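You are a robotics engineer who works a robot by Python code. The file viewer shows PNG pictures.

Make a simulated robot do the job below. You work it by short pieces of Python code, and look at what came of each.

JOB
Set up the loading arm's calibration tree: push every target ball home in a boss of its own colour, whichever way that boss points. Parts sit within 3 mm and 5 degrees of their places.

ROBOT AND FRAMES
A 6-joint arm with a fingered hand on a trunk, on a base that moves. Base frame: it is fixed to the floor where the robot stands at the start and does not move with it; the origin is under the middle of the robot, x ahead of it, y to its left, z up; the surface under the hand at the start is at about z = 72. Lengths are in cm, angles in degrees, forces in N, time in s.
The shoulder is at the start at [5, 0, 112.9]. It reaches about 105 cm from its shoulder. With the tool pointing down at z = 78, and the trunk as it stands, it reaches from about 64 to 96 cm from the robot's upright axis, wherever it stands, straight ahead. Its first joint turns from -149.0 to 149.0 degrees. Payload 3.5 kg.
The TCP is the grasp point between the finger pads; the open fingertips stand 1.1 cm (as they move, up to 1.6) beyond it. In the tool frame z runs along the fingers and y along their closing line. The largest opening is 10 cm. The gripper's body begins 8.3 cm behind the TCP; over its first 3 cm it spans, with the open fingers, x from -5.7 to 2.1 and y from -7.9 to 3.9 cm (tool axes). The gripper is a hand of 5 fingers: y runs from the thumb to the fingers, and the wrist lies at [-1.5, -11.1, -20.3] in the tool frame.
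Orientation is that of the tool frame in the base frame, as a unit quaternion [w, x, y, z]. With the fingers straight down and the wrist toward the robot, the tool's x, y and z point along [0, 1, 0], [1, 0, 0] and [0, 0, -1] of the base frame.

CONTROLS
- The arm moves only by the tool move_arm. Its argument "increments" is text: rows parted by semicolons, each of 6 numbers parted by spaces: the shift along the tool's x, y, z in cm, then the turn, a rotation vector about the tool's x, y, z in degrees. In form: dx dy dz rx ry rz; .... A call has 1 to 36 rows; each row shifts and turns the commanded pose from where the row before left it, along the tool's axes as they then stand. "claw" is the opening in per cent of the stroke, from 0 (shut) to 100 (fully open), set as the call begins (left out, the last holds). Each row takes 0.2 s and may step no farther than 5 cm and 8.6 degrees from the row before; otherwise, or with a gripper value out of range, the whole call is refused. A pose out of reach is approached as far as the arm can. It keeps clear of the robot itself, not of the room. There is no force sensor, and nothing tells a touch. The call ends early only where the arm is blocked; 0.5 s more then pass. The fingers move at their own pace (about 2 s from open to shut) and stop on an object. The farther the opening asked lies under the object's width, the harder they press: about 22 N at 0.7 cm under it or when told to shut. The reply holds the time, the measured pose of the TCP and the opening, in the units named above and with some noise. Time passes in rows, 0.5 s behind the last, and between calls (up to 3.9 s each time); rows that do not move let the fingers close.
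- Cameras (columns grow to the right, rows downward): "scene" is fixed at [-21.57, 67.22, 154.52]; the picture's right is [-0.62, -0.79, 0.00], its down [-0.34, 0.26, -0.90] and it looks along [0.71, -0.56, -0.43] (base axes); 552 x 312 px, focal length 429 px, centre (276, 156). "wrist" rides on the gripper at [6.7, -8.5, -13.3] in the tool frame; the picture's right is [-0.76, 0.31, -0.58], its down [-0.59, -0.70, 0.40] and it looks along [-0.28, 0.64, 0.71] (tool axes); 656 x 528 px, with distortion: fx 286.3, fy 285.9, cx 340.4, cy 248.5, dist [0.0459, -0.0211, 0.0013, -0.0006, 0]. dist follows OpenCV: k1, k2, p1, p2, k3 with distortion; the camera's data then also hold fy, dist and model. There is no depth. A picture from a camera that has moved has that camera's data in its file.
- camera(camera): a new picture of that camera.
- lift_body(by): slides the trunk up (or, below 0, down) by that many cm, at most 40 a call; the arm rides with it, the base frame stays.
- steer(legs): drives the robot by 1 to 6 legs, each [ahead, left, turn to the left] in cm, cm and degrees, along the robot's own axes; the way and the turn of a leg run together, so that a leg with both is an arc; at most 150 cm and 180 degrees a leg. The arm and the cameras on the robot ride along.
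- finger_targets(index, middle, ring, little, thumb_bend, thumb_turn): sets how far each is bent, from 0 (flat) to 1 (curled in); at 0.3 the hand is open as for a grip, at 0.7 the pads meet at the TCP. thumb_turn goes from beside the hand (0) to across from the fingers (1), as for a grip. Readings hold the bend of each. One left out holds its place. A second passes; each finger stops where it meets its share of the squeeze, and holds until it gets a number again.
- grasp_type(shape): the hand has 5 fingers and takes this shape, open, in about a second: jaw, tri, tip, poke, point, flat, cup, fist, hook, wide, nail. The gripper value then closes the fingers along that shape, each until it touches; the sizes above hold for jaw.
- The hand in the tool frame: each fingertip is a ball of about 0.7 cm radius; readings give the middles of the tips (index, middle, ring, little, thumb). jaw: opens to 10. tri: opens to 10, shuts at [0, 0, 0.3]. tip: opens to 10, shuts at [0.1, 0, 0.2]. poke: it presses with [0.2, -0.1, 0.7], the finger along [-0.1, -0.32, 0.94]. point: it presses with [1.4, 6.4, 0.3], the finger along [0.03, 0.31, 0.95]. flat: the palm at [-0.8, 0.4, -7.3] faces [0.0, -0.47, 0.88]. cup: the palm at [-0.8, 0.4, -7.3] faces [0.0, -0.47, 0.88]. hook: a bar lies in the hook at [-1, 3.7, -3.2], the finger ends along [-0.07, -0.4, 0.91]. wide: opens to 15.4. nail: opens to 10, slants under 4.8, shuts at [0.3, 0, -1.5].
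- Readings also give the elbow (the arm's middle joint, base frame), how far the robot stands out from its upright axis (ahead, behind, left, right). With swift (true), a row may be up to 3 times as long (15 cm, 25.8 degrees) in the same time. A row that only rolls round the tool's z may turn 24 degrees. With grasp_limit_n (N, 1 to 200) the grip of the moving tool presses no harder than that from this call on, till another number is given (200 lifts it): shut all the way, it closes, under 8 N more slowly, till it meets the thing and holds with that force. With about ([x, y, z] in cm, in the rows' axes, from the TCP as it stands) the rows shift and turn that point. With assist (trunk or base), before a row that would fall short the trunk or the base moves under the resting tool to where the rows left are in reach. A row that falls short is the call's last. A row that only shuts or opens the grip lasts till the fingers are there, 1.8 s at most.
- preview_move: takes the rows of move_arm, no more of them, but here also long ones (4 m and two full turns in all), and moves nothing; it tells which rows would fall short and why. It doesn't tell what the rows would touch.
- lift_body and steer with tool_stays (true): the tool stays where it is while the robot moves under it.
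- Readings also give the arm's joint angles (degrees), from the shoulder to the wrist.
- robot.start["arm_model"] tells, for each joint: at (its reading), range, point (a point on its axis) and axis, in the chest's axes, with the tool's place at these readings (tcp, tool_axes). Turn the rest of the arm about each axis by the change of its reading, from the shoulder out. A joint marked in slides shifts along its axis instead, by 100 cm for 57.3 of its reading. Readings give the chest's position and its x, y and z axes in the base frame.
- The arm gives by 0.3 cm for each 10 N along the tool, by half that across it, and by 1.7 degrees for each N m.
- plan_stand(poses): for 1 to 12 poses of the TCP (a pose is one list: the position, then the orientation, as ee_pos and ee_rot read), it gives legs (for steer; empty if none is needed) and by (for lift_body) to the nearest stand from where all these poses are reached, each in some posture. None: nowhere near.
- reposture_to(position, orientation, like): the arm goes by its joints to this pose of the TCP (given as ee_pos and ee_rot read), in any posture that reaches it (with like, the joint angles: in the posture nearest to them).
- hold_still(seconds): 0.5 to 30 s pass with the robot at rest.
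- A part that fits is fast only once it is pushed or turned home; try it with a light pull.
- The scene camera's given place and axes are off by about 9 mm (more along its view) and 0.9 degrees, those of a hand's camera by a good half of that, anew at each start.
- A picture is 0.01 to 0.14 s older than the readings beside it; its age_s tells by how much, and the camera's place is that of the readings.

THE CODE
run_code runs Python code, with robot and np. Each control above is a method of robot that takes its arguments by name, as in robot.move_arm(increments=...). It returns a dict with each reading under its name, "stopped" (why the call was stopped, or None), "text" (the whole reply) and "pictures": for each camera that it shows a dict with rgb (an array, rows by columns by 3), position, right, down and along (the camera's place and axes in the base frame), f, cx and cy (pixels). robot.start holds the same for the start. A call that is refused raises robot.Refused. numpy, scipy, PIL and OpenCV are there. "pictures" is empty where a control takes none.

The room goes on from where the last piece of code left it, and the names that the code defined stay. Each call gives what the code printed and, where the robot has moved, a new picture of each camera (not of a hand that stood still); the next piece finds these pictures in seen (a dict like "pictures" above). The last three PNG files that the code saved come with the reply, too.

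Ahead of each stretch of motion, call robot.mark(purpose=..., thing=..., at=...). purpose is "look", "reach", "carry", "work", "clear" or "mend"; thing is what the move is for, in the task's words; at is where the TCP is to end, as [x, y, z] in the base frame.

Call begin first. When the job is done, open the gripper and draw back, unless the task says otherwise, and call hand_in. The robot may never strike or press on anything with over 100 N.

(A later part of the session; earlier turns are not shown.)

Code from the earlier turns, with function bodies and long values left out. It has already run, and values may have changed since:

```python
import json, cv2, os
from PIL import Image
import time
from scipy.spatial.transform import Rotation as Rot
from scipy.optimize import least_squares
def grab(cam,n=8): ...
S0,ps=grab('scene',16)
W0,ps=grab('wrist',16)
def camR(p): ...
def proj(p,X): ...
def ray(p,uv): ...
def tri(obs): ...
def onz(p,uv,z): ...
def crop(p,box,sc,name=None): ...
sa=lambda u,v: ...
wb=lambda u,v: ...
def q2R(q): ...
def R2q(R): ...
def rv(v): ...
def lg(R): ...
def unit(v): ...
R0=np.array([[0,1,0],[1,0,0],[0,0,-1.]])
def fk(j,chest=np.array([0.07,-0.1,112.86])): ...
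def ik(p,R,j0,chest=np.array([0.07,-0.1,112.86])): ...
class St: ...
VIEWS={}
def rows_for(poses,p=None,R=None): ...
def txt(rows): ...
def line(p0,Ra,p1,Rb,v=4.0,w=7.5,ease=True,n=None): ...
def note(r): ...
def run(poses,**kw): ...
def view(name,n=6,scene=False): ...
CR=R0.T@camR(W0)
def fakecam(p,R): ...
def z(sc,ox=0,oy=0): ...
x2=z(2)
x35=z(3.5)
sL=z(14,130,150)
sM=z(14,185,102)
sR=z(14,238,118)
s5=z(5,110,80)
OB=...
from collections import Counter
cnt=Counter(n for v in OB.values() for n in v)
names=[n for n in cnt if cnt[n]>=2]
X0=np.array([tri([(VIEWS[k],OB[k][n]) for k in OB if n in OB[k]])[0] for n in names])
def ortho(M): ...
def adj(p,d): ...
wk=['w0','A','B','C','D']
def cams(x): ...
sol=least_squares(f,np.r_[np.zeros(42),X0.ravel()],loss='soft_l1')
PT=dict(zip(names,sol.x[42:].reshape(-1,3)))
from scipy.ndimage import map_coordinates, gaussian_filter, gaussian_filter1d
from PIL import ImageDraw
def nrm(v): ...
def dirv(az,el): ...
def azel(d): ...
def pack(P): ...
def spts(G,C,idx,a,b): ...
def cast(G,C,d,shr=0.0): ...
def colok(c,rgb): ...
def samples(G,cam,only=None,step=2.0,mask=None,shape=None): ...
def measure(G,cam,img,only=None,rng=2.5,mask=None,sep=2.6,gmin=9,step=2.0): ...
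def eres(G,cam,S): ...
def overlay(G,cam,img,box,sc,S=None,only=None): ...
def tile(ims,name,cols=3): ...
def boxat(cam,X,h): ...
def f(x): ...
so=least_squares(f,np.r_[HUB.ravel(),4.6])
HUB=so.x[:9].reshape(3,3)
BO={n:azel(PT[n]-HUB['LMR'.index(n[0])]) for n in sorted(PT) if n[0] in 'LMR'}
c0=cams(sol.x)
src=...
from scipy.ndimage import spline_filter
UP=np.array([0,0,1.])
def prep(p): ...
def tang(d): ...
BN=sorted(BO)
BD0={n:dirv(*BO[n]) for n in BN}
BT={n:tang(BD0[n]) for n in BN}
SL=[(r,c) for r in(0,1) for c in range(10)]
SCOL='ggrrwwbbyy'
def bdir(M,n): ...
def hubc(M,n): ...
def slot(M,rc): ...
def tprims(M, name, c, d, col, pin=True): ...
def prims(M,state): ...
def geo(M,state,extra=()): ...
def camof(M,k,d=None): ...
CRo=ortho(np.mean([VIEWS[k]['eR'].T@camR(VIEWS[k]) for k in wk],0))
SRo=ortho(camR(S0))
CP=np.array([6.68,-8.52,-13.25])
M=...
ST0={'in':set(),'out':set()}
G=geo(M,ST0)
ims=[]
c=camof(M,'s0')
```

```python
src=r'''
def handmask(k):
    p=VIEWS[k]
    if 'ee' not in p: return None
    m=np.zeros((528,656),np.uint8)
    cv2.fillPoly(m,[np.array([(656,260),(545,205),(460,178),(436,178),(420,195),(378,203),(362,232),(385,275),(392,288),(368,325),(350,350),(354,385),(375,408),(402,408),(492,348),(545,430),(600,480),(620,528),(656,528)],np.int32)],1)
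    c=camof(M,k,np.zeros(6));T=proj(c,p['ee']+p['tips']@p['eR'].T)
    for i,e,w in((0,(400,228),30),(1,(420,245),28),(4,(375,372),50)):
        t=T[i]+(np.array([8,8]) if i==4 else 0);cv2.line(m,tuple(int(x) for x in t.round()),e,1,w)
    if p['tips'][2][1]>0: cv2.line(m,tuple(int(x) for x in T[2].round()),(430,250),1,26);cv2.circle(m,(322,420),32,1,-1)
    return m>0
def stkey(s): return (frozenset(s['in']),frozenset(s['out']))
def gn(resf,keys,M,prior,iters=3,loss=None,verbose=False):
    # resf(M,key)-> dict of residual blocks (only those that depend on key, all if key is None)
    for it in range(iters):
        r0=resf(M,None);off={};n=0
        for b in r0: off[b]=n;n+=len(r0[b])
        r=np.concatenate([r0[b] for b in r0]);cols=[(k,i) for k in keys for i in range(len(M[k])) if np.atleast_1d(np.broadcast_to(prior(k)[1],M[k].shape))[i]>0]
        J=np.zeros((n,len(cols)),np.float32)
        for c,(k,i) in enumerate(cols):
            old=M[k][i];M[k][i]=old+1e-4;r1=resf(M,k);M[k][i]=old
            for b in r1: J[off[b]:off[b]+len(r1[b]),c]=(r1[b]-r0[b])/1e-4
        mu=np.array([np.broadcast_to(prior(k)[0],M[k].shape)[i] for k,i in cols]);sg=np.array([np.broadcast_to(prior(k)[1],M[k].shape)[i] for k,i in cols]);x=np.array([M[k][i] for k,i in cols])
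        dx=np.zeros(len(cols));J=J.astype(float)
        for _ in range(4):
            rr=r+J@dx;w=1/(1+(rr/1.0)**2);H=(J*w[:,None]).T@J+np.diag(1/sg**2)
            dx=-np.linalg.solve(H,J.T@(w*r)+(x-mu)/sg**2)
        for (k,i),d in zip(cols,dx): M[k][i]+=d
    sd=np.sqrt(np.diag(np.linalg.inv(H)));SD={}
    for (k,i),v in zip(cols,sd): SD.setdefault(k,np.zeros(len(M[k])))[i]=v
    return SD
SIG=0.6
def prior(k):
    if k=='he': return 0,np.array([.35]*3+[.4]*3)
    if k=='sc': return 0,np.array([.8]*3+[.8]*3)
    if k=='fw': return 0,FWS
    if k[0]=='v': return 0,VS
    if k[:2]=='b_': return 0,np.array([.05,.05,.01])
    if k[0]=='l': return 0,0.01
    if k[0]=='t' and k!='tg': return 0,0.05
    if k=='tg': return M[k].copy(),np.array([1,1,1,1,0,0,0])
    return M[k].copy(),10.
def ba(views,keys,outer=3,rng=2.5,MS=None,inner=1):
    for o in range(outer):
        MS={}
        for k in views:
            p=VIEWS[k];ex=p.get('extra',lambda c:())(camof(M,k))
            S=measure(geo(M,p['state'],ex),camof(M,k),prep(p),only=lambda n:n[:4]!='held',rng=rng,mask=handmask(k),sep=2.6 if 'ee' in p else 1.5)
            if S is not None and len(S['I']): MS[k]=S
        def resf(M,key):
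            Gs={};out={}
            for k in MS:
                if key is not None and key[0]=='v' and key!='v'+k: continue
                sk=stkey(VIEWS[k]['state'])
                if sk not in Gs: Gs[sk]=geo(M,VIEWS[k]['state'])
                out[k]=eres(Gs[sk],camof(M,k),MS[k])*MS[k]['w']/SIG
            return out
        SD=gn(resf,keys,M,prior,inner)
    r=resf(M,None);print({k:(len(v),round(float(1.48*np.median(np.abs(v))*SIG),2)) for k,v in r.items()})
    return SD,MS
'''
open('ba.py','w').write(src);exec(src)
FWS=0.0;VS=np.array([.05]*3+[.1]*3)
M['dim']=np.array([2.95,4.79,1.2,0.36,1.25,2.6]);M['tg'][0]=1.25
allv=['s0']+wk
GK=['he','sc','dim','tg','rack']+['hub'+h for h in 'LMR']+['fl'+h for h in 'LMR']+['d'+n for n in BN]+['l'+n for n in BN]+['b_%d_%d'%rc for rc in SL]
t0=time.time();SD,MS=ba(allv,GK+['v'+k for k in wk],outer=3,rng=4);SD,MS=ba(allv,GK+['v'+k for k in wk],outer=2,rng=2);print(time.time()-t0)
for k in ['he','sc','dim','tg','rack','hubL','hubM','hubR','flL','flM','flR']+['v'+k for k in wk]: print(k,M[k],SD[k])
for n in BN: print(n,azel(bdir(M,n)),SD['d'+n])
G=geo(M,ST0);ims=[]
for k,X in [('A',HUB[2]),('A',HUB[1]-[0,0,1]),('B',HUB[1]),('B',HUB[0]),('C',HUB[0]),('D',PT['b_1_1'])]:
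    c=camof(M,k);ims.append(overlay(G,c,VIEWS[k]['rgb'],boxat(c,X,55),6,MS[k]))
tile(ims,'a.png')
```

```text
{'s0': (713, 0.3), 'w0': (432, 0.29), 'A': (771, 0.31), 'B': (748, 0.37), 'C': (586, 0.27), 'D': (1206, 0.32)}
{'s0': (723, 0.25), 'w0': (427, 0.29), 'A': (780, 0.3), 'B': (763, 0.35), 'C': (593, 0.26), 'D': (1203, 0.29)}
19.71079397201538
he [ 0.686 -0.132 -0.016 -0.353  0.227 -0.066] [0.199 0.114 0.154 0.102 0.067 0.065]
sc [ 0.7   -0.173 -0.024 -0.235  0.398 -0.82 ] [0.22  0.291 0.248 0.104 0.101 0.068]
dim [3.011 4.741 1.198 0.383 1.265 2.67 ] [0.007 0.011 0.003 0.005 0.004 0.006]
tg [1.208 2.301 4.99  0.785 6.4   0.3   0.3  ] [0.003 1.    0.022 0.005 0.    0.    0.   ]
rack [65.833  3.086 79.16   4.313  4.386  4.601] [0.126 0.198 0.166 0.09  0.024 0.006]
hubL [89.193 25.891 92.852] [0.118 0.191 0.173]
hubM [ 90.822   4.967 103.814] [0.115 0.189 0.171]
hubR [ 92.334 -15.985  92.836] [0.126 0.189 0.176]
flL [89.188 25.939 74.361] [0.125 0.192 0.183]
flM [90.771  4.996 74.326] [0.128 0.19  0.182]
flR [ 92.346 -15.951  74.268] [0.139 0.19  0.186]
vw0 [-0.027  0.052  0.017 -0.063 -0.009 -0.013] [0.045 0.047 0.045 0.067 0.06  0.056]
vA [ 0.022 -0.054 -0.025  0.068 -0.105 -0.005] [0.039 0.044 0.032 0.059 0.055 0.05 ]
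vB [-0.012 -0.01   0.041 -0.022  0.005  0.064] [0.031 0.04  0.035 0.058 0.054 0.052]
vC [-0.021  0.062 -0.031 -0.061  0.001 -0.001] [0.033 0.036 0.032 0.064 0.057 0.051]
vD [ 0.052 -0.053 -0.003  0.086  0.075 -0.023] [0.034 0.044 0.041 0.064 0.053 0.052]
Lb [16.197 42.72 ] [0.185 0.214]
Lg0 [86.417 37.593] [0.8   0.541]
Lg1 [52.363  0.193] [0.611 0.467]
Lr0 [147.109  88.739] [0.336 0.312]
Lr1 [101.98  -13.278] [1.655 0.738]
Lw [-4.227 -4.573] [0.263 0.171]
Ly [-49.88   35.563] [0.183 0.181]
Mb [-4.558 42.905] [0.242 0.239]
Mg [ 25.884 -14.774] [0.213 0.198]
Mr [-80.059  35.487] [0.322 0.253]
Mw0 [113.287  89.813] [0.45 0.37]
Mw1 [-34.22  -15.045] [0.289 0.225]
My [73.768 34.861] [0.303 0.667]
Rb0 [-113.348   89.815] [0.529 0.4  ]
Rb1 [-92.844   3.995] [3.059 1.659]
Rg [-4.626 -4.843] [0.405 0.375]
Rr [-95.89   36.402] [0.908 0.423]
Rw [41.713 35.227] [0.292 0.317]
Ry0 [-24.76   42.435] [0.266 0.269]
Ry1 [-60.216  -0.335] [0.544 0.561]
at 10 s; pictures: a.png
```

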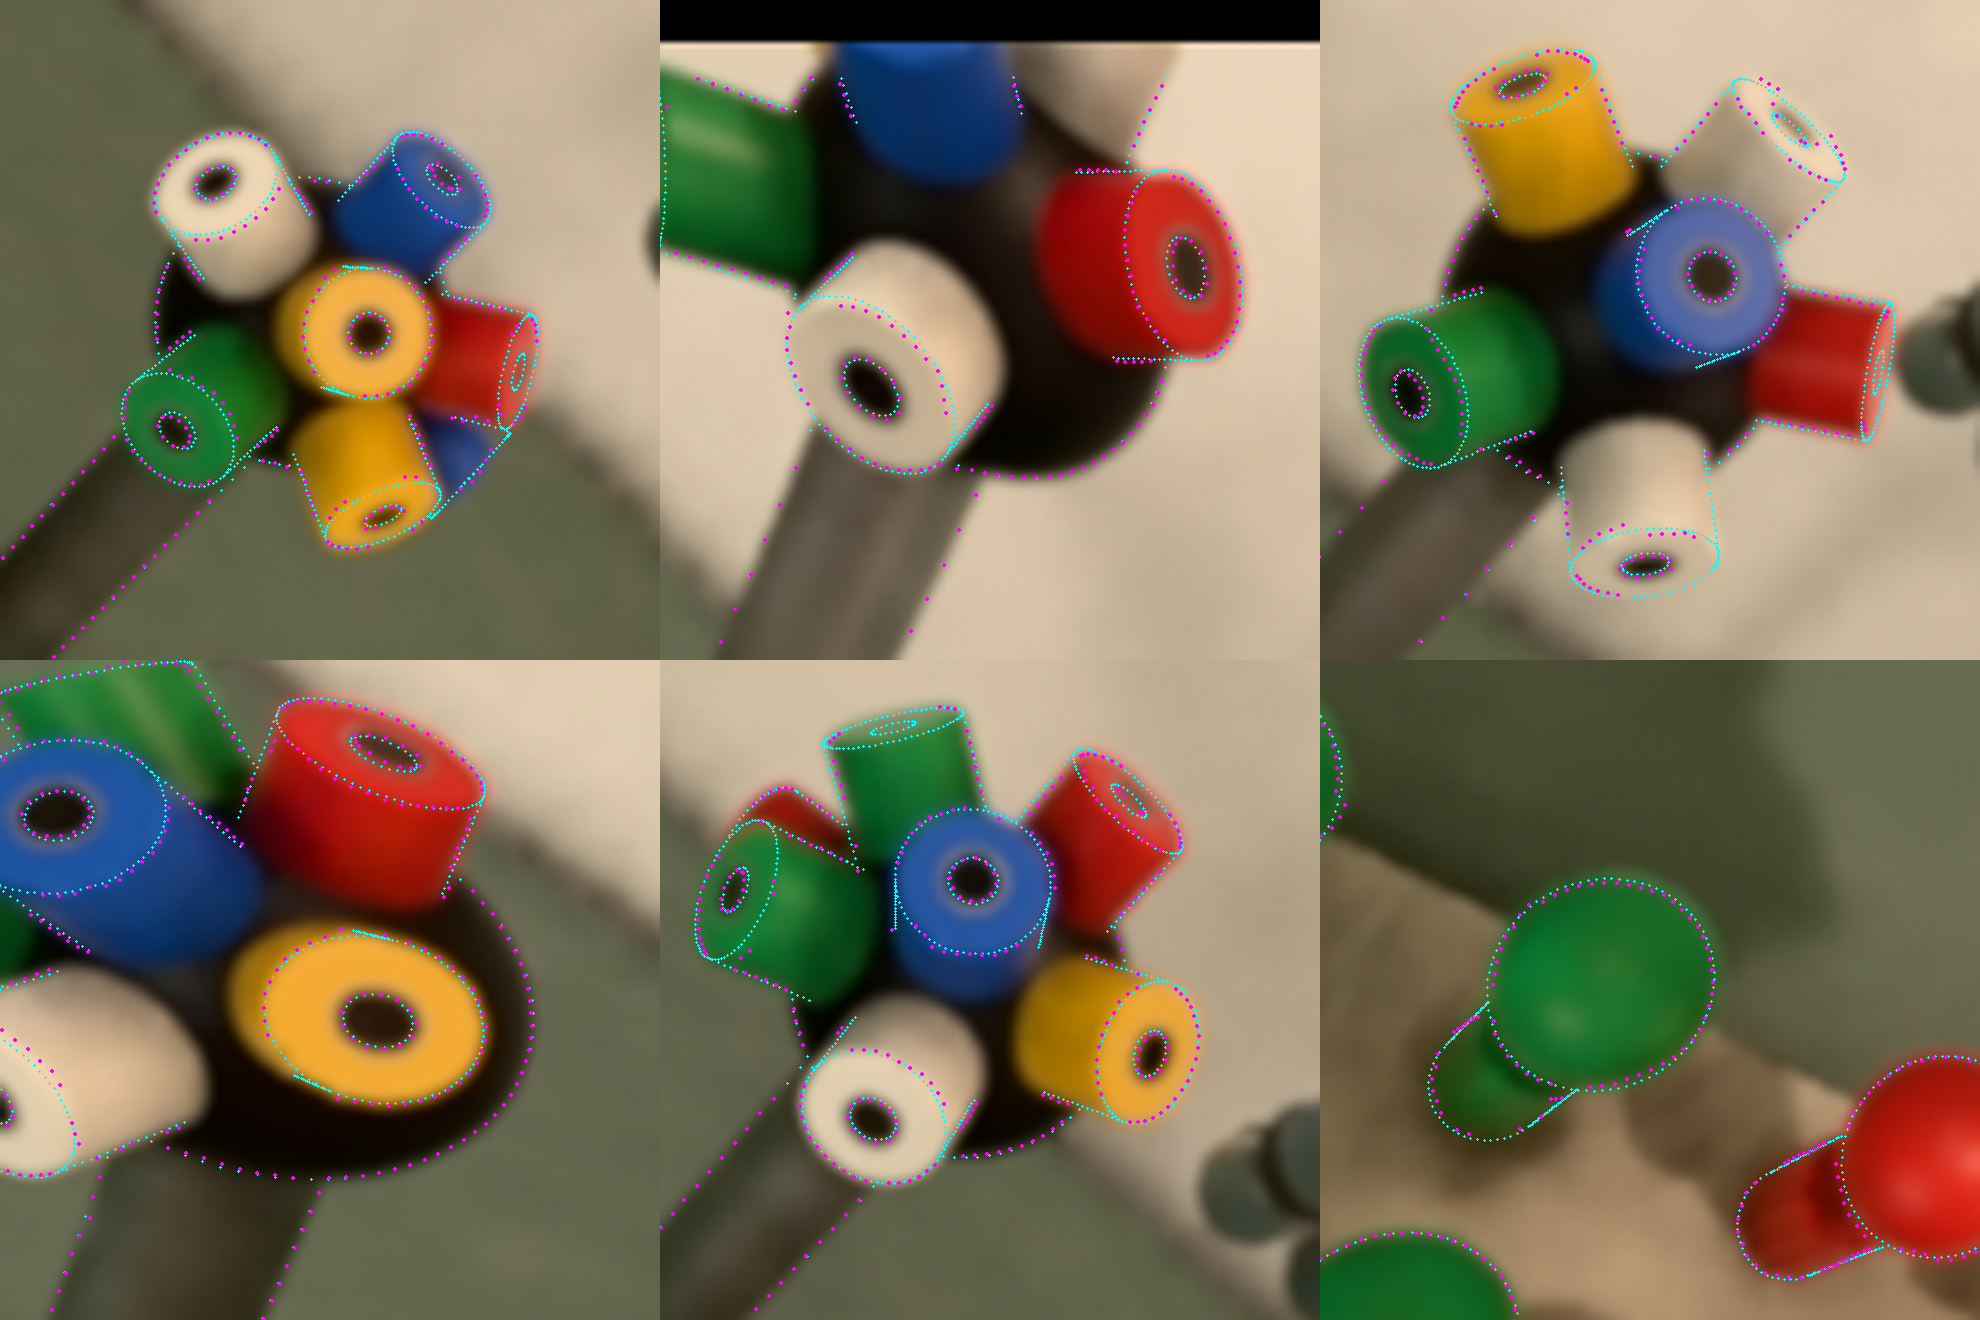

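```python
def tipprims(k,c):
    return [('held.tip%d'%i,0,c['tp']+c['tR']@VIEWS[k]['tips'][i],UP,0,0.7,'x') for i in((0,1,2,4) if VIEWS[k]['tips'][2][1]>0 else (0,1,4))]
ims=[]
for k,box in(('B',(330,190,440,300)),('B',(270,360,380,470)),('D',(310,210,420,320)),('D',(280,300,390,410))):
    c=camof(M,k);ims.append(overlay(pack(tipprims(k,c)),c,VIEWS[k]['rgb'],box,6))
tile(ims,'a.png',2)
ims=[];cs=camof(M,'s0')
for k in 'ABCD':
    c=camof(M,k);ims.append(overlay(pack(tipprims(k,c)),cs,VIEWS[k+'_s']['rgb'],boxat(cs,c['tp'],27),12))
tile(ims,'b.png',2)
```

```text
at 10 s; pictures: a.png, b.png
```

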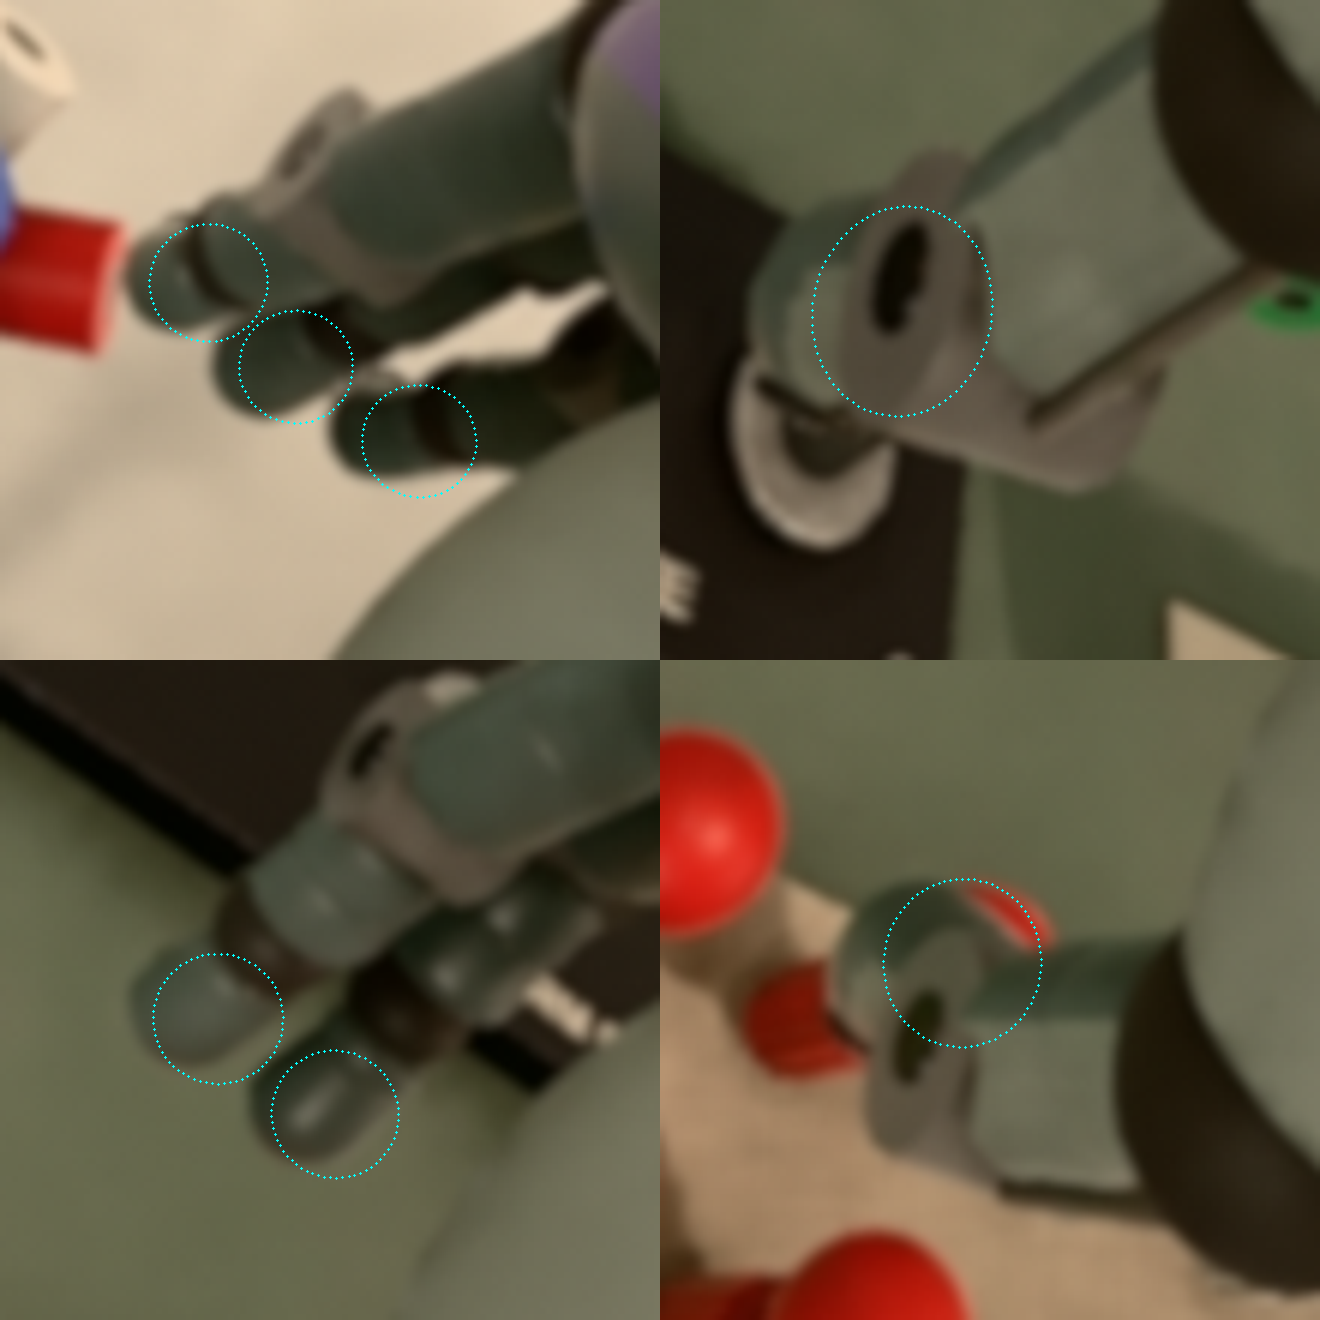

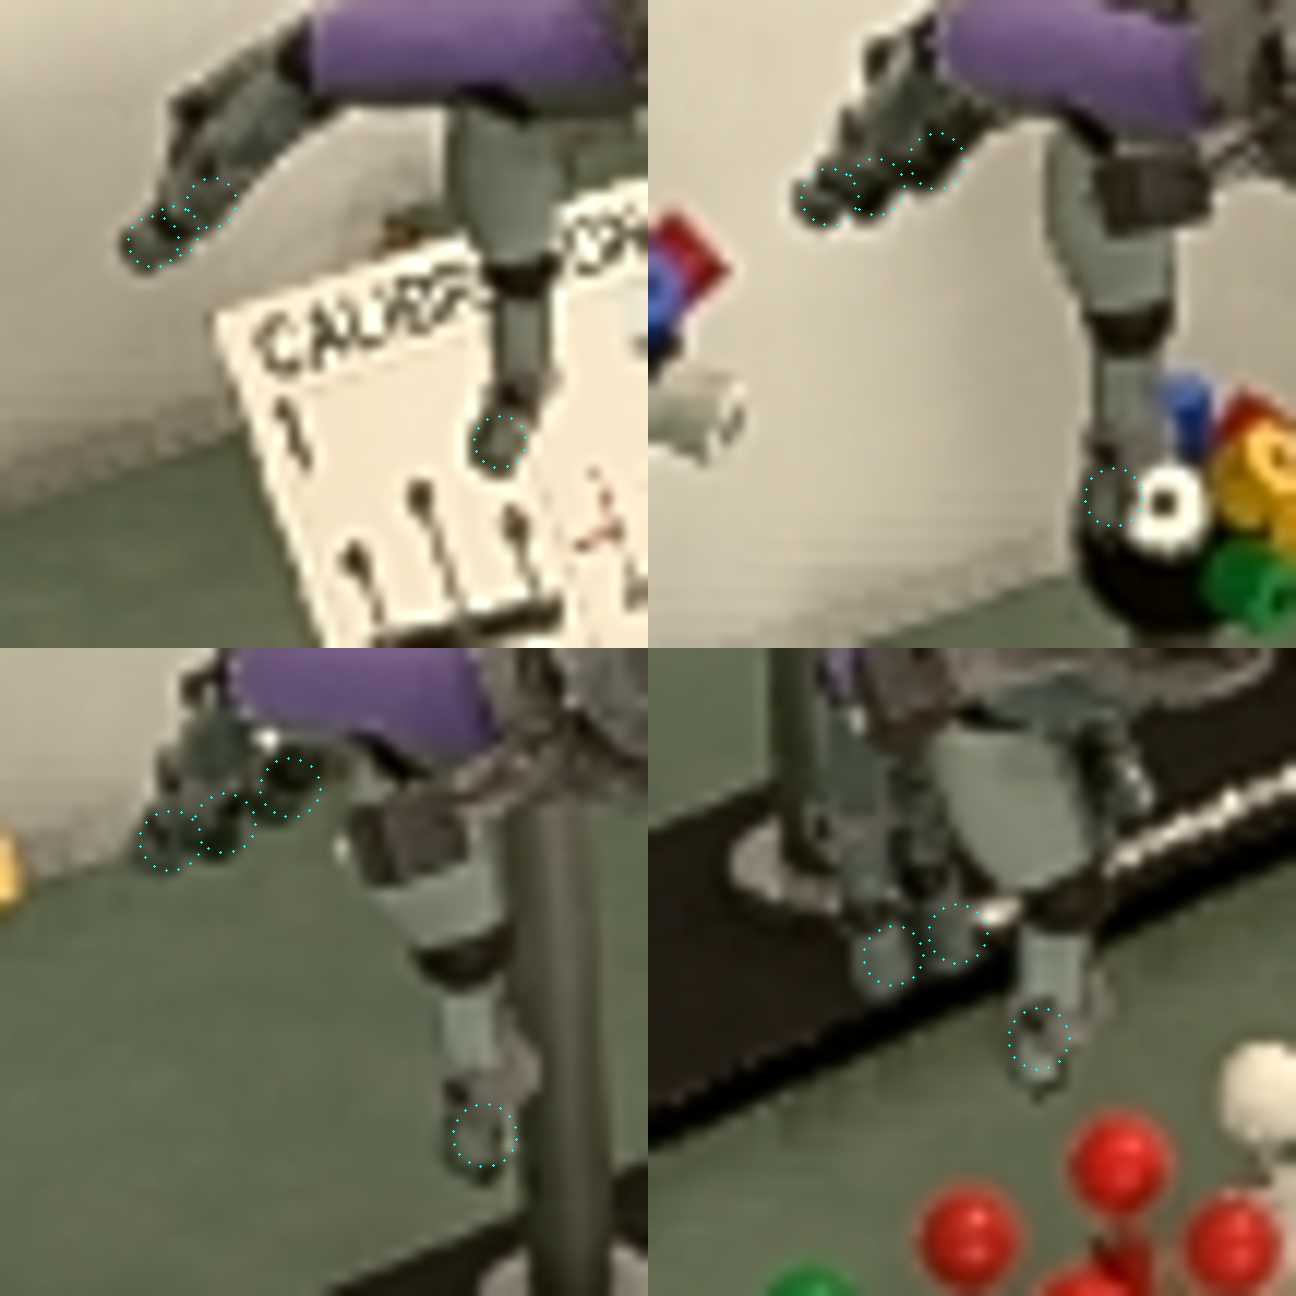

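```python
TIPOBS=[('B',0,z(6,330,190)(178,283),[0.03,.31,.95]),('B',1,z(6,330,190)(263,368),[0,.31,.95]),('B',2,z(6,330,190)(381,428),[0,.31,.95]),('D',0,z(6,310,210)(188,345),[0,-.15,.99]),('D',1,z(6,310,210)(308,445),[0,-.15,.99])]
M['ext']=np.array([0.2])
def extra_res(M):
    r=[]
    for k,i,uv,a in TIPOBS:
        c=camof(M,k);r.append((proj(c,c['tp']+c['tR']@(VIEWS[k]['tips'][i]+M['ext'][0]*np.array(a)))[0]-uv)/1.5)
    return np.concatenate(r+[(M['ext']-0.2)/0.12])
src=open('ba.py').read().replace("            return out\n","            if key is None or key in('he','ext','fw'): out['x']=extra_res(M)\n            return out\n");open('ba.py','w').write(src);exec(src)
GK.append('ext')
SD,MS=ba(allv,GK+['v'+k for k in wk],outer=3,rng=2)
for k in ['he','ext','sc','dim','tg','rack','hubL','hubM','hubR']+['v'+k for k in wk]: print(k,M[k],SD[k])
cm={k:camof(M,k) for k in allv}
CARD={}
for n,o in dict(tl=[('w0',x35(828,531)),('s0',s5(935,198)),('B',x2(963,841))],bl=[('w0',x35(574,929)),('s0',s5(1064,580)),('A',x2(421,1046))],br=[('w0',x35(1118,1210)),('s0',s5(1392,417))],tr=[('w0',x35(1383,948)),('s0',s5(1281,86))],
  base=[('s0',s5(890,488)),('A',x2(583,766)),('B',x2(710,921)),('C',x2(951,934))],foot=[('s0',s5(972,462)),('B',x2(779,968)),('C',x2(1012,985))]).items():
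    X,e=tri([(cm[k],uv) for k,uv in o]);CARD[n]=X;print(n,X,e)
for uv in [(13,226),(83,305),(190,311),(425,178),(310,110)]: print('table',onz(cm['s0'],uv,72))
a=crop(S0,(275,85,400,205),8);b=crop(VIEWS['C'],(450,400,600,528),7);tile([a,b],'a.png')
```

```text
{'s0': (723, 0.25), 'w0': (427, 0.29), 'A': (772, 0.29), 'B': (758, 0.35), 'C': (591, 0.26), 'D': (1203, 0.29), 'x': (11, 0.58)}
he [ 0.462 -0.165 -0.132 -0.334  0.227 -0.074] [0.08  0.088 0.099 0.096 0.066 0.064]
ext [0.183] [0.107]
sc [ 0.653 -0.427  0.05  -0.222  0.381 -0.824] [0.215 0.209 0.237 0.101 0.098 0.068]
dim [3.011 4.744 1.198 0.383 1.265 2.67 ] [0.007 0.011 0.003 0.005 0.004 0.006]
tg [1.208 2.301 4.991 0.784 6.4   0.3   0.3  ] [0.003 1.    0.022 0.005 0.    0.    0.   ]
rack [65.812  2.858 79.267  4.334  4.385  4.601] [0.107 0.076 0.1   0.086 0.024 0.006]
hubL [89.16  25.672 92.961] [0.108 0.075 0.102]
hubM [ 90.798   4.747 103.925] [0.103 0.073 0.098]
hubR [ 92.319 -16.203  92.942] [0.11  0.075 0.103]
vw0 [-0.032  0.058  0.021 -0.066 -0.017 -0.012] [0.044 0.046 0.044 0.066 0.059 0.056]
vA [ 0.037 -0.077 -0.038  0.077 -0.1   -0.011] [0.036 0.039 0.03  0.059 0.055 0.05 ]
vB [-0.009  0.014  0.042 -0.031  0.009  0.065] [0.03  0.035 0.033 0.058 0.054 0.052]
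vC [-0.02   0.063 -0.03  -0.06   0.006 -0.003] [0.033 0.036 0.031 0.064 0.056 0.051]
vD [ 0.046 -0.052  0.008  0.094  0.076 -0.026] [0.034 0.039 0.038 0.064 0.053 0.052]
tl [ 91.35  -31.462  98.322] [array([0. , 0.3]), array([-0.3, -0.1]), array([0.3, 0.7])]
bl [ 76.26  -32.612  72.312] [array([0.1, 0.1]), array([-0.1, -0.1]), array([-0.2,  0.2])]
br [ 79.338 -74.418  72.327] [array([0. , 0.6]), array([-0.3, -0.1])]
tr [ 93.711 -72.998  98.378] [array([ 0.2, -1.6]), array([0.8, 0.5])]
base [ 95.234 -31.154  72.202] [array([-0.5,  0.1]), array([0.2, 0.4]), array([0.4, 0.3]), array([0.3, 0.4])]
foot [ 95.129 -40.112  72.085] [array([-0.1, -0.5]), array([0.1, 0.2]), array([-0.9,  0.4])]
table [122.807  61.947  72.   ]
table [73.523 54.044 72.   ]
table [55.278 33.253 72.   ]
table [ 61.807 -76.302  72.   ]
table [150.459 -93.419  72.   ]
at 10 s; pictures: none, as the robot has not moved
```

```python
def toolcam(M):
    q={a:W0[a] for a in('f','fy','cx','cy','dist')};q['f']*=1+M['fw'][0];q['fy']*=1+M['fw'][0];q['position']=CP+M['he'][:3];q['right'],q['down'],q['along']=(CRo@rv(M['he'][3:])).T;return q
tc=toolcam(M)
def onx(uv,x): d=ray(tc,uv)[0];return tc['position']+d*(x-tc['position'][0])/d[0]
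for n,uv,x in[('iDIP',(708,513),1.0),('iPIP',(765,470),1.1),('iMCP',(885,420),1.2),('mDIP',(755,540),-.85),('tIP',(655,730),0.1),('tMCP',(770,755),0.2),('tbase',(930,590),0)]: print(n,onx(x2(*uv),x))
c=camof(M,'D');cs=camof(M,'s0');z8=z(8,170,150)
for n,a,b in[('iDIP',(708,513),(400,492)),('iPIP',(765,470),(385,430)),('tIP',(655,730),(520,560)),('tMCP',(770,755),(527,483))]:
    X,e=tri([(c,x2(*a)),(cs,z8(*b))]);print(n,c['tR'].T@(X-c['tp']),e)
HS=[]
def cap(a,b,ra,rb=None,tag=''):
    a=np.array(a,float);b=np.array(b,float);rb=ra if rb is None else rb;n=max(2,int(np.linalg.norm(b-a)/(0.8*min(ra,rb)))+1)
    return [(*(a+(b-a)*t),ra+(rb-ra)*t) for t in np.linspace(0,1,n)]
def handsph(o=0.5):
    H=[]
    for x,dx in((0.92,.2),(-0.88,0)):
        H+=cap((x,1.75+o,0.4),(x,2.3+o,-1.5),.7,.75)+cap((x,2.3+o,-1.5),(x+dx,2.9+o*.7,-3.6),.8,1.15)+cap((x+dx,2.9+o*.7,-3.6),(x+dx*1.5,2.2,-8),1.1,1.3)
    H+=cap((0.05,-1.95-o,0.4),(0.1,-3.3-o,-1.5),.78,1.05)+cap((0.1,-3.3-o,-1.5),(0.2,-4.3-o*.6,-4.3),1.05,1.15)+cap((.2,-4.3-o*.6,-4.3),(-.2,-4.3,-8.5),1.3,2.0)
    H+=cap((-2.27,-1.73,-4.25),(-2.6,0.0,-3.3),.7,.8)+cap((-2.6,0,-3.3),(-2.8,1.6,-4.0),.85,1.1)+cap((-2.8,1.6,-4),(-2.8,2,-8),1.1,1.2)
    H+=cap((-3.3,-1.7,-4.9),(-3.9,-.2,-4),.7,.8)+cap((-3.9,-.2,-4),(-4.3,1.1,-4.8),.85,1.05)+cap((-4.3,1.1,-4.8),(-4.6,1.3,-8.3),1.05,1.15)
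    for x in(0.2,-1.8,-3.8): H+=cap((x,1.8,-9.2),(x*.8-.3,-4,-13),2.1,2.6)+cap((x,-1,-9.5),(x,-5.8,-10.3),1.8,2.1)
    H+=[(-1.5,-6.6,-14.5,5.0),(-1.5,-8.5,-17,5.6),(-1.5,-11.1,-20.3,7.0),(7.1,-8.9,-13.9,2.6),(4,-8.8,-15,1.5)]
    return np.array(H)
H=handsph()
ims=[]
for k in 'ABCD':
    c=camof(M,k);P=[('h',0,c['tp']+c['tR']@h[:3],UP,0,h[3],'x') for h in H]
    ims.append(overlay(pack(P),cs,VIEWS[k+'_s']['rgb'],boxat(cs,c['tp']+c['tR']@[0,-5,-12],55),6))
tile(ims,'a.png',2)
```

```text
iDIP [ 1.     2.725 -0.854]
iPIP [ 1.1    2.966 -3.496]
iMCP [ 1.2    1.791 -7.738]
mDIP [-0.85   2.922 -1.009]
tIP [ 0.1   -3.825 -0.564]
tMCP [ 0.2   -4.83  -5.084]
tbase [ 0.    -2.068 -8.093]
iDIP [ 0.865  2.86  -0.669] [array([0.4, 0.8]), array([-0.2, -0. ])]
iPIP [ 0.444  4.29  -2.394] [array([-0.1, -0.4]), array([0.1, 0. ])]
tIP [ 0.304 -4.072 -1.184] [array([2.1, 1.6]), array([-0.4,  0.2])]
tMCP [ 0.101 -4.719 -4.761] [array([-3.5, -1.1]), array([ 0.3, -0.4])]
at 10 s; pictures: a.png
```

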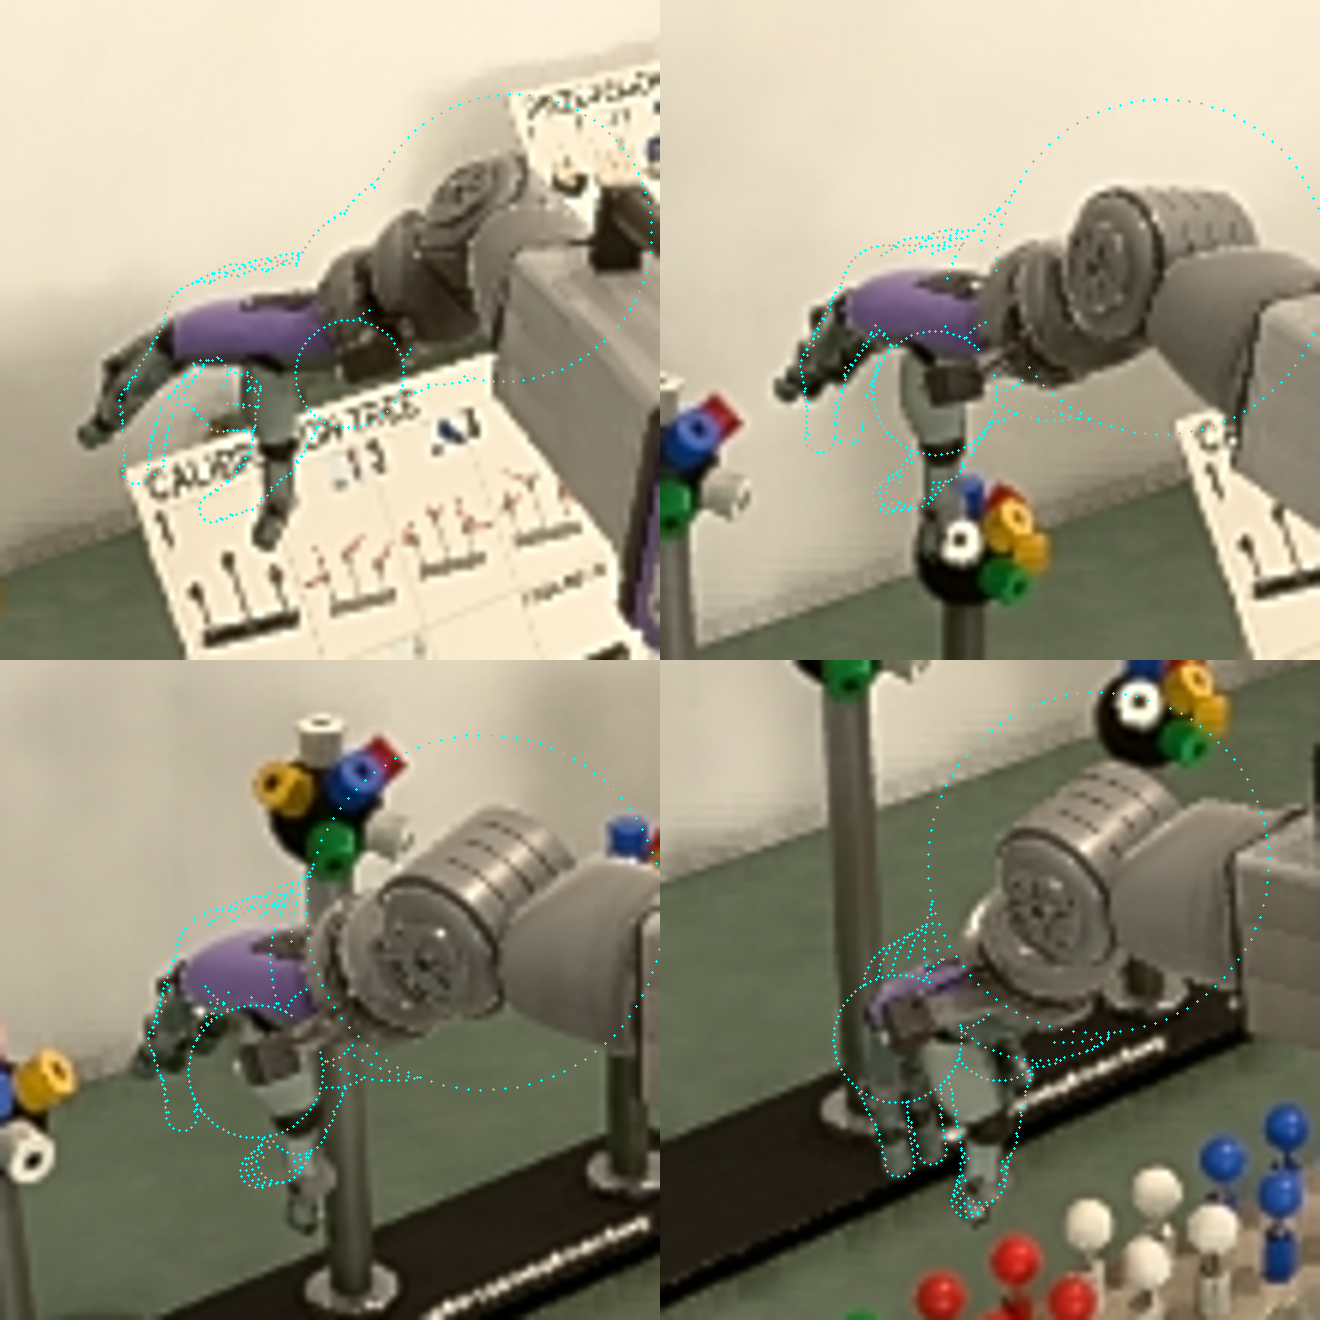

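```python
src=r'''
def handsph(o=0.5):
    H=[]
    for x,dx in((0.92,.2),(-0.88,0)):
        H+=cap((x,1.75+o,0.4),(x,2.3+o,-0.9),.7,.72)+cap((x,2.3+o,-.9),(x+dx,3.0+o*.7,-3.2),.75,1.15)+cap((x+dx,3.0+o*.7,-3.2),(x+dx*1.5,2.0,-8),1.1,1.3)
    H+=cap((0.05,-1.95-o,0.4),(0.15,-3.2-o,-0.95),.78,1.0)+cap((0.15,-3.2-o,-.95),(0.2,-4.4-o*.6,-4.8),1.0,1.1)+cap((.2,-4.4-o*.6,-4.8),(-.2,-4.3,-8.5),1.3,2.0)
    H+=cap((-2.27,-1.73,-4.25),(-2.6,0.0,-3.3),.7,.8)+cap((-2.6,0,-3.3),(-2.8,1.6,-4.0),.85,1.1)+cap((-2.8,1.6,-4),(-2.8,2,-8),1.1,1.2)
    H+=cap((-3.3,-1.7,-4.9),(-3.9,-.2,-4),.7,.8)+cap((-3.9,-.2,-4),(-4.3,1.1,-4.8),.85,1.05)+cap((-4.3,1.1,-4.8),(-4.6,1.3,-8.3),1.05,1.15)
    for x in(0.2,-1.8,-3.8): H+=cap((x,1.5,-8.8),(x*.8-.3,-4,-12.3),1.9,2.3)+cap((x,-1,-9.5),(x,-5.8,-10.3),1.8,2.1)
    H+=[(-1.5,-6.6,-14.3,3.5),(-1.5,-8.5,-17,4.2),(-1.5,-11.1,-20.3,5.3),(7.3,-9.0,-14.0,2.0),(4,-8.8,-15,1.2)]
    return np.array(H)
_,RZ=fk([0,90,0,0,0,0,0]);WT=np.array([-1.49,-11.13,-20.29])
def aik(p,R,sh,hd=0.2,sg=-1):
    # p (n,3), R (n,3,3), sh shoulder position(s)
    W=p+R@WT;v=(W-sh)@rv([0,0,hd-0.2]);r=np.linalg.norm(v,axis=1);az=np.arctan2(v[:,1],v[:,0]);el=np.arcsin(v[:,2]/r)
    Rb=Rot.from_euler('ZY',np.c_[az+np.radians(hd-0.2),-el]).as_matrix();Q=Rb.transpose(0,2,1)@R@RZ.T
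    b=np.arccos(np.clip(Q[:,0,0],-1,1));a=np.arctan2(Q[:,1,0],-Q[:,2,0]);c=np.arctan2(Q[:,0,1],Q[:,0,2])
    return np.c_[-np.degrees(az),90+np.degrees(el),0*r,(r-48.0)/1.745,np.degrees(a),-np.degrees(b),np.degrees(c)]
def jmargin(j):
    return np.min([(138-j[:,1]),(j[:,1]-38),j[:,3]*1.745*3,(19-j[:,3])*1.745*3,164-abs(j[:,4]),115+j[:,5],-j[:,5]-10,172-abs(j[:,6])],0)
def obst(placed,out,skip=None,rack=True):
    # capsules a,b,r
    O=[];rh,Lb,rb=M['dim'][:3]
    for h in 'LMR':
        c=M['hub'+h];O+=[(c,c,rh),(M['fl'+h],c,1.27)]
    for n in BN:
        c=hubc(M,n);d=bdir(M,n)
        if n!=skip: O.append((c,c+d*(Lb-.7),1.4))
        if n in placed and n!=skip: O+=[(c+d*(Lb+5),c+d*(Lb+5),1.22),(c+d*Lb,c+d*(Lb+2.3),.85),(c+d*Lb,c+d*(Lb+5),.35)]
    if rack:
        for rc in SL:
            if rc not in out and rc!=skip: c=slot(M,rc);O+=[(c,c,1.22),(c-UP*2.7,c-UP*5,.85)]
    return np.array([o[0] for o in O]),np.array([o[1] for o in O]),np.array([o[2] for o in O])
CE1=unit(CARD['br']-CARD['bl']);CE2=CARD['tl']-CARD['bl'];CE2=unit(CE2-(CE2@CE1)*CE1);CN=np.cross(CE1,CE2)
def dist_all(X,r,O):
    a,b,ro=O;ab=b-a;l2=(ab*ab).sum(1)+1e-9;X=X.astype(np.float32)
    t=np.clip((X@ab.T-(a*ab).sum(1))/l2,0,1)
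    d2=(X*X).sum(-1)[...,None]-2*(X@a.T)+(a*a).sum(1)-2*t*(X@ab.T-(a*ab).sum(1))+t*t*l2
    d=(np.sqrt(np.maximum(d2,0))-ro).min(-1)
    q=X-CARD['bl'];u=q@CE1;v=q@CE2;w=q@CN
    dc=np.sqrt((u-np.clip(u,0,42))**2+(v-np.clip(v,0,30.1))**2+w*w)-0.15
    back=np.sqrt((u-np.clip(u,8.5,34))**2+np.maximum(X[...,0]-96,0)**2+np.maximum(88-X[...,0],0)**2+np.maximum(X[...,2]-92,0)**2)
    tab=np.where(X[...,0]>52,X[...,2]-74.4,np.hypot(52-X[...,0],np.maximum(X[...,2]-74.4,0)))
    return d-r,np.minimum(dc,back)-r,tab-r
def clear(p,R,O,H,sh=None,det=False):
    X=p[:,None]+np.einsum('nij,kj->nki',R,H[:,:3]);r=np.broadcast_to(H[:,3],X.shape[:2])
    if sh is not None:
        W=p+R@WT;u=nrm(sh-W);ss=np.array([5,10,15,21,28,36.]);X=np.concatenate([X,W[:,None]+u[:,None]*ss[None,:,None]],1);r=np.concatenate([r,np.broadcast_to([6,8,9,10,11,11.],(len(p),6))],1)
    ds=[d.min(1) for d in dist_all(X,r,O)]
    return np.array(ds).T if det else np.min(ds,0)
def udir(th,ph): th=np.radians(th);ph=np.radians(ph);return np.array([np.sin(th)*np.cos(ph),np.sin(th)*np.sin(ph),np.cos(th)])
def minrot(a,b):
    c=np.cross(a,b);s=np.linalg.norm(c)
    if s<1e-9: return np.eye(3) if a@b>0 else rv(tang(a)[0]*180)
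    return rv(c/s*np.degrees(np.arctan2(s,a@b)))
def fam(u,d,psis):
    # tool rotations that take pin direction u (tool) onto d (base); psi=0 is the one nearest to R0
    Rb=minrot(R0@u,d)@R0;return Rot.from_rotvec(np.radians(psis)[:,None]*d).as_matrix()@Rb
BALL=np.array([0.03,-0.2,0.3])
'''
open('plan.py','w').write(src);exec(src)
SH0=np.array([5.1,0.15,112.9])
for k in wk: p=VIEWS[k];print(aik(p['ee'][None],p['eR'][None],p['chest']+[4.95,.05,0])[0],p['j'])
H=handsph(0.5)
def best_reach(p,R,xy):
    bm=np.full(len(p),-99.);bz=np.zeros(len(p))
    for zz in(112.9,105,95,85,121):
        m=jmargin(aik(p,R,np.r_[xy,zz]));up=(m>bm+3)&(bm<10);bm[up]=m[up];bz[up]=zz
    return bm,bz
order='rbygw'
psis=np.arange(-180,180,10.)
for n in sorted(BN,key=lambda n:order.index(n[1])):
    d=bdir(M,n);O=obst(set(BN),set(),n);out=[]
    for th,ph in[(0,0),(25,0),(25,-90),(25,90),(25,180)]:
        R=fam(udir(th,ph),-d,psis);ph_=hubc(M,n)+d*9.74-R@BALL;pp=ph_+d*3.5
        m1,z1=best_reach(ph_,R,SH0[:2]);m2,z2=best_reach(pp,R,SH0[:2]);m=np.minimum(m1,m2)
        cl=np.minimum(clear(ph_,R,O,H,SH0),clear(pp,R,O,H,SH0));ok=(m>3)&(cl>0.8)
        out.append('%d/%d:%s'%(th,ph,(psis[ok].min(),psis[ok].max(),round(cl[ok].max(),1)) if ok.any() else ('none',round(cl.max(),1),round(m.max()))))
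    print(n,azel(d).round(0),*[o.replace('np.float64','') for o in out])
```

```text
[ 49.26  117.904   0.     14.96   27.127 -91.553 -42.012] [ 49.2 117.9   0.   15.   27.1 -91.5 -42. ]
[ 28.004  96.239   0.      9.579  44.046 -61.29  -57.282] [ 28.   96.3   0.    9.5  43.9 -61.3 -57.3]
[  2.118  99.583   0.      3.627   9.776 -38.44  -10.868] [  2.2  99.5   0.    3.6  10.1 -38.2 -11.1]
[-17.148  90.152   0.      3.884 -12.858 -36.474  15.54 ] [-17.2  90.2   0.    4.  -12.9 -36.4  15.6]
[-13.342  83.147   0.      2.982 -10.782 -47.592  18.112] [-13.4  83.1   0.    3.  -10.8 -47.5  18.3]
Lr0 [146.  89.] 0/0:((-40.0), (20.0), (4.7)) 25/0:((-90.0), (-10.0), (4.7)) 25/-90:((-50.0), (40.0), (3.8)) 25/90:('none', (4.7), -19) 25/180:((-20.0), (70.0), (4.4))
Lr1 [102. -13.] 0/0:('none', (4.8), -58) 25/0:('none', (4.8), -51) 25/-90:('none', (3.7), -27) 25/90:('none', (3.0), -83) 25/180:('none', (4.7), -45)
Mr [-80.  35.] 0/0:((-40.0), (80.0), (5.6)) 25/0:((-90.0), (40.0), (5.5)) 25/-90:((-70.0), (70.0), (5.1)) 25/90:('none', (5.2), -6) 25/180:((-10.0), (120.0), (5.2))
Rr [-96.  37.] 0/0:('none', (2.7), -27) 25/0:('none', (3.0), -19) 25/-90:('none', (1.9), 2) 25/90:('none', (2.9), -55) 25/180:('none', (3.2), -13)
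Lb [16. 43.] 0/0:((-180.0), (170.0), (4.5)) 25/0:((-180.0), (50.0), (4.4)) 25/-90:((-130.0), (70.0), (3.9)) 25/90:((-180.0), (170.0), (3.9)) 25/180:((-110.0), (120.0), (4.4))
Mb [-5. 43.] 0/0:((-160.0), (160.0), (5.3)) 25/0:((-180.0), (170.0), (5.4)) 25/-90:((-140.0), (140.0), (4.9)) 25/90:((-170.0), (160.0), (4.9)) 25/180:((-180.0), (170.0), (5.4))
Rb0 [-94.  90.] 0/0:((0.0), (40.0), (4.7)) 25/0:((-60.0), (10.0), (3.8)) 25/-90:((-40.0), (60.0), (3.8)) 25/90:('none', (4.8), -20) 25/180:((10.0), (100.0), (4.8))
Rb1 [-92.   7.] 0/0:('none', (-1.8), -33) 25/0:('none', (-0.1), -25) 25/-90:('none', (-0.9), -3) 25/90:('none', (-3.8), -60) 25/180:('none', (-1.3), -20)
Ly [-50.  36.] 0/0:((40.0), (140.0), (2.1)) 25/0:((-90.0), (70.0), (3.0)) 25/-90:((0.0), (110.0), (2.5)) 25/90:((-180.0), (170.0), (3.4)) 25/180:((70.0), (140.0), (4.1))
My [74. 35.] 0/0:((-70.0), (50.0), (5.7)) 25/0:((-120.0), (-10.0), (5.6)) 25/-90:((-70.0), (70.0), (5.1)) 25/90:('none', (5.2), -6) 25/180:((-40.0), (100.0), (5.4))
Ry0 [-25.  42.] 0/0:((-180.0), (170.0), (4.6)) 25/0:((-130.0), (110.0), (4.4)) 25/-90:((-70.0), (130.0), (3.8)) 25/90:((-180.0), (170.0), (4.0)) 25/180:((-30.0), (170.0), (4.6))
Ry1 [-60.  -0.] 0/0:('none', (0.8), 18) 25/0:((-70.0), (-50.0), (1.2)) 25/-90:('none', (1.3), 33) 25/90:('none', (0.9), -5) 25/180:((130.0), (160.0), (2.4))
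Lg0 [85. 38.] 0/0:('none', (4.7), -18) 25/0:('none', (4.5), -10) 25/-90:((-30.0), (20.0), (3.5)) 25/90:('none', (4.6), -46) 25/180:('none', (4.7), -4)
Lg1 [52.  0.] 0/0:((-100.0), (40.0), (4.5)) 25/0:((-170.0), (-20.0), (4.5)) 25/-90:((-90.0), (30.0), (4.1)) 25/90:('none', (4.7), 1) 25/180:((-60.0), (70.0), (4.2))
Mg [ 26. -15.] 0/0:((-180.0), (170.0), (5.2)) 25/0:((-180.0), (170.0), (5.9)) 25/-90:((-180.0), (170.0), (5.0)) 25/90:((-180.0), (170.0), (5.1)) 25/180:((-170.0), (140.0), (5.7))
Rg [-5. -5.] 0/0:((-180.0), (170.0), (5.2)) 25/0:((-180.0), (170.0), (5.1)) 25/-90:((-180.0), (170.0), (4.8)) 25/90:((-180.0), (170.0), (5.2)) 25/180:((-180.0), (170.0), (5.0))
Lw [-4. -5.] 0/0:((-180.0), (170.0), (5.4)) 25/0:((-180.0), (170.0), (5.3)) 25/-90:((-180.0), (170.0), (4.7)) 25/90:((-180.0), (170.0), (4.7)) 25/180:((-180.0), (170.0), (5.2))
Mw0 [90. 90.] 0/0:((-30.0), (40.0), (4.5)) 25/0:((-90.0), (10.0), (4.7)) 25/-90:((-60.0), (60.0), (3.9)) 25/90:('none', (4.7), -15) 25/180:((-10.0), (90.0), (4.7))
Mw1 [-34. -15.] 0/0:((-180.0), (170.0), (5.9)) 25/0:((-160.0), (140.0), (5.7)) 25/-90:((10.0), (170.0), (5.1)) 25/90:((-180.0), (170.0), (5.2)) 25/180:((-180.0), (170.0), (5.8))
Rw [42. 35.] 0/0:((-100.0), (40.0), (3.1)) 25/0:((-150.0), (160.0), (2.4)) 25/-90:((-110.0), (70.0), (2.7)) 25/90:((-40.0), (150.0), (3.3)) 25/180:((-60.0), (100.0), (4.6))
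at 10 s; pictures: none, as the robot has not moved
```

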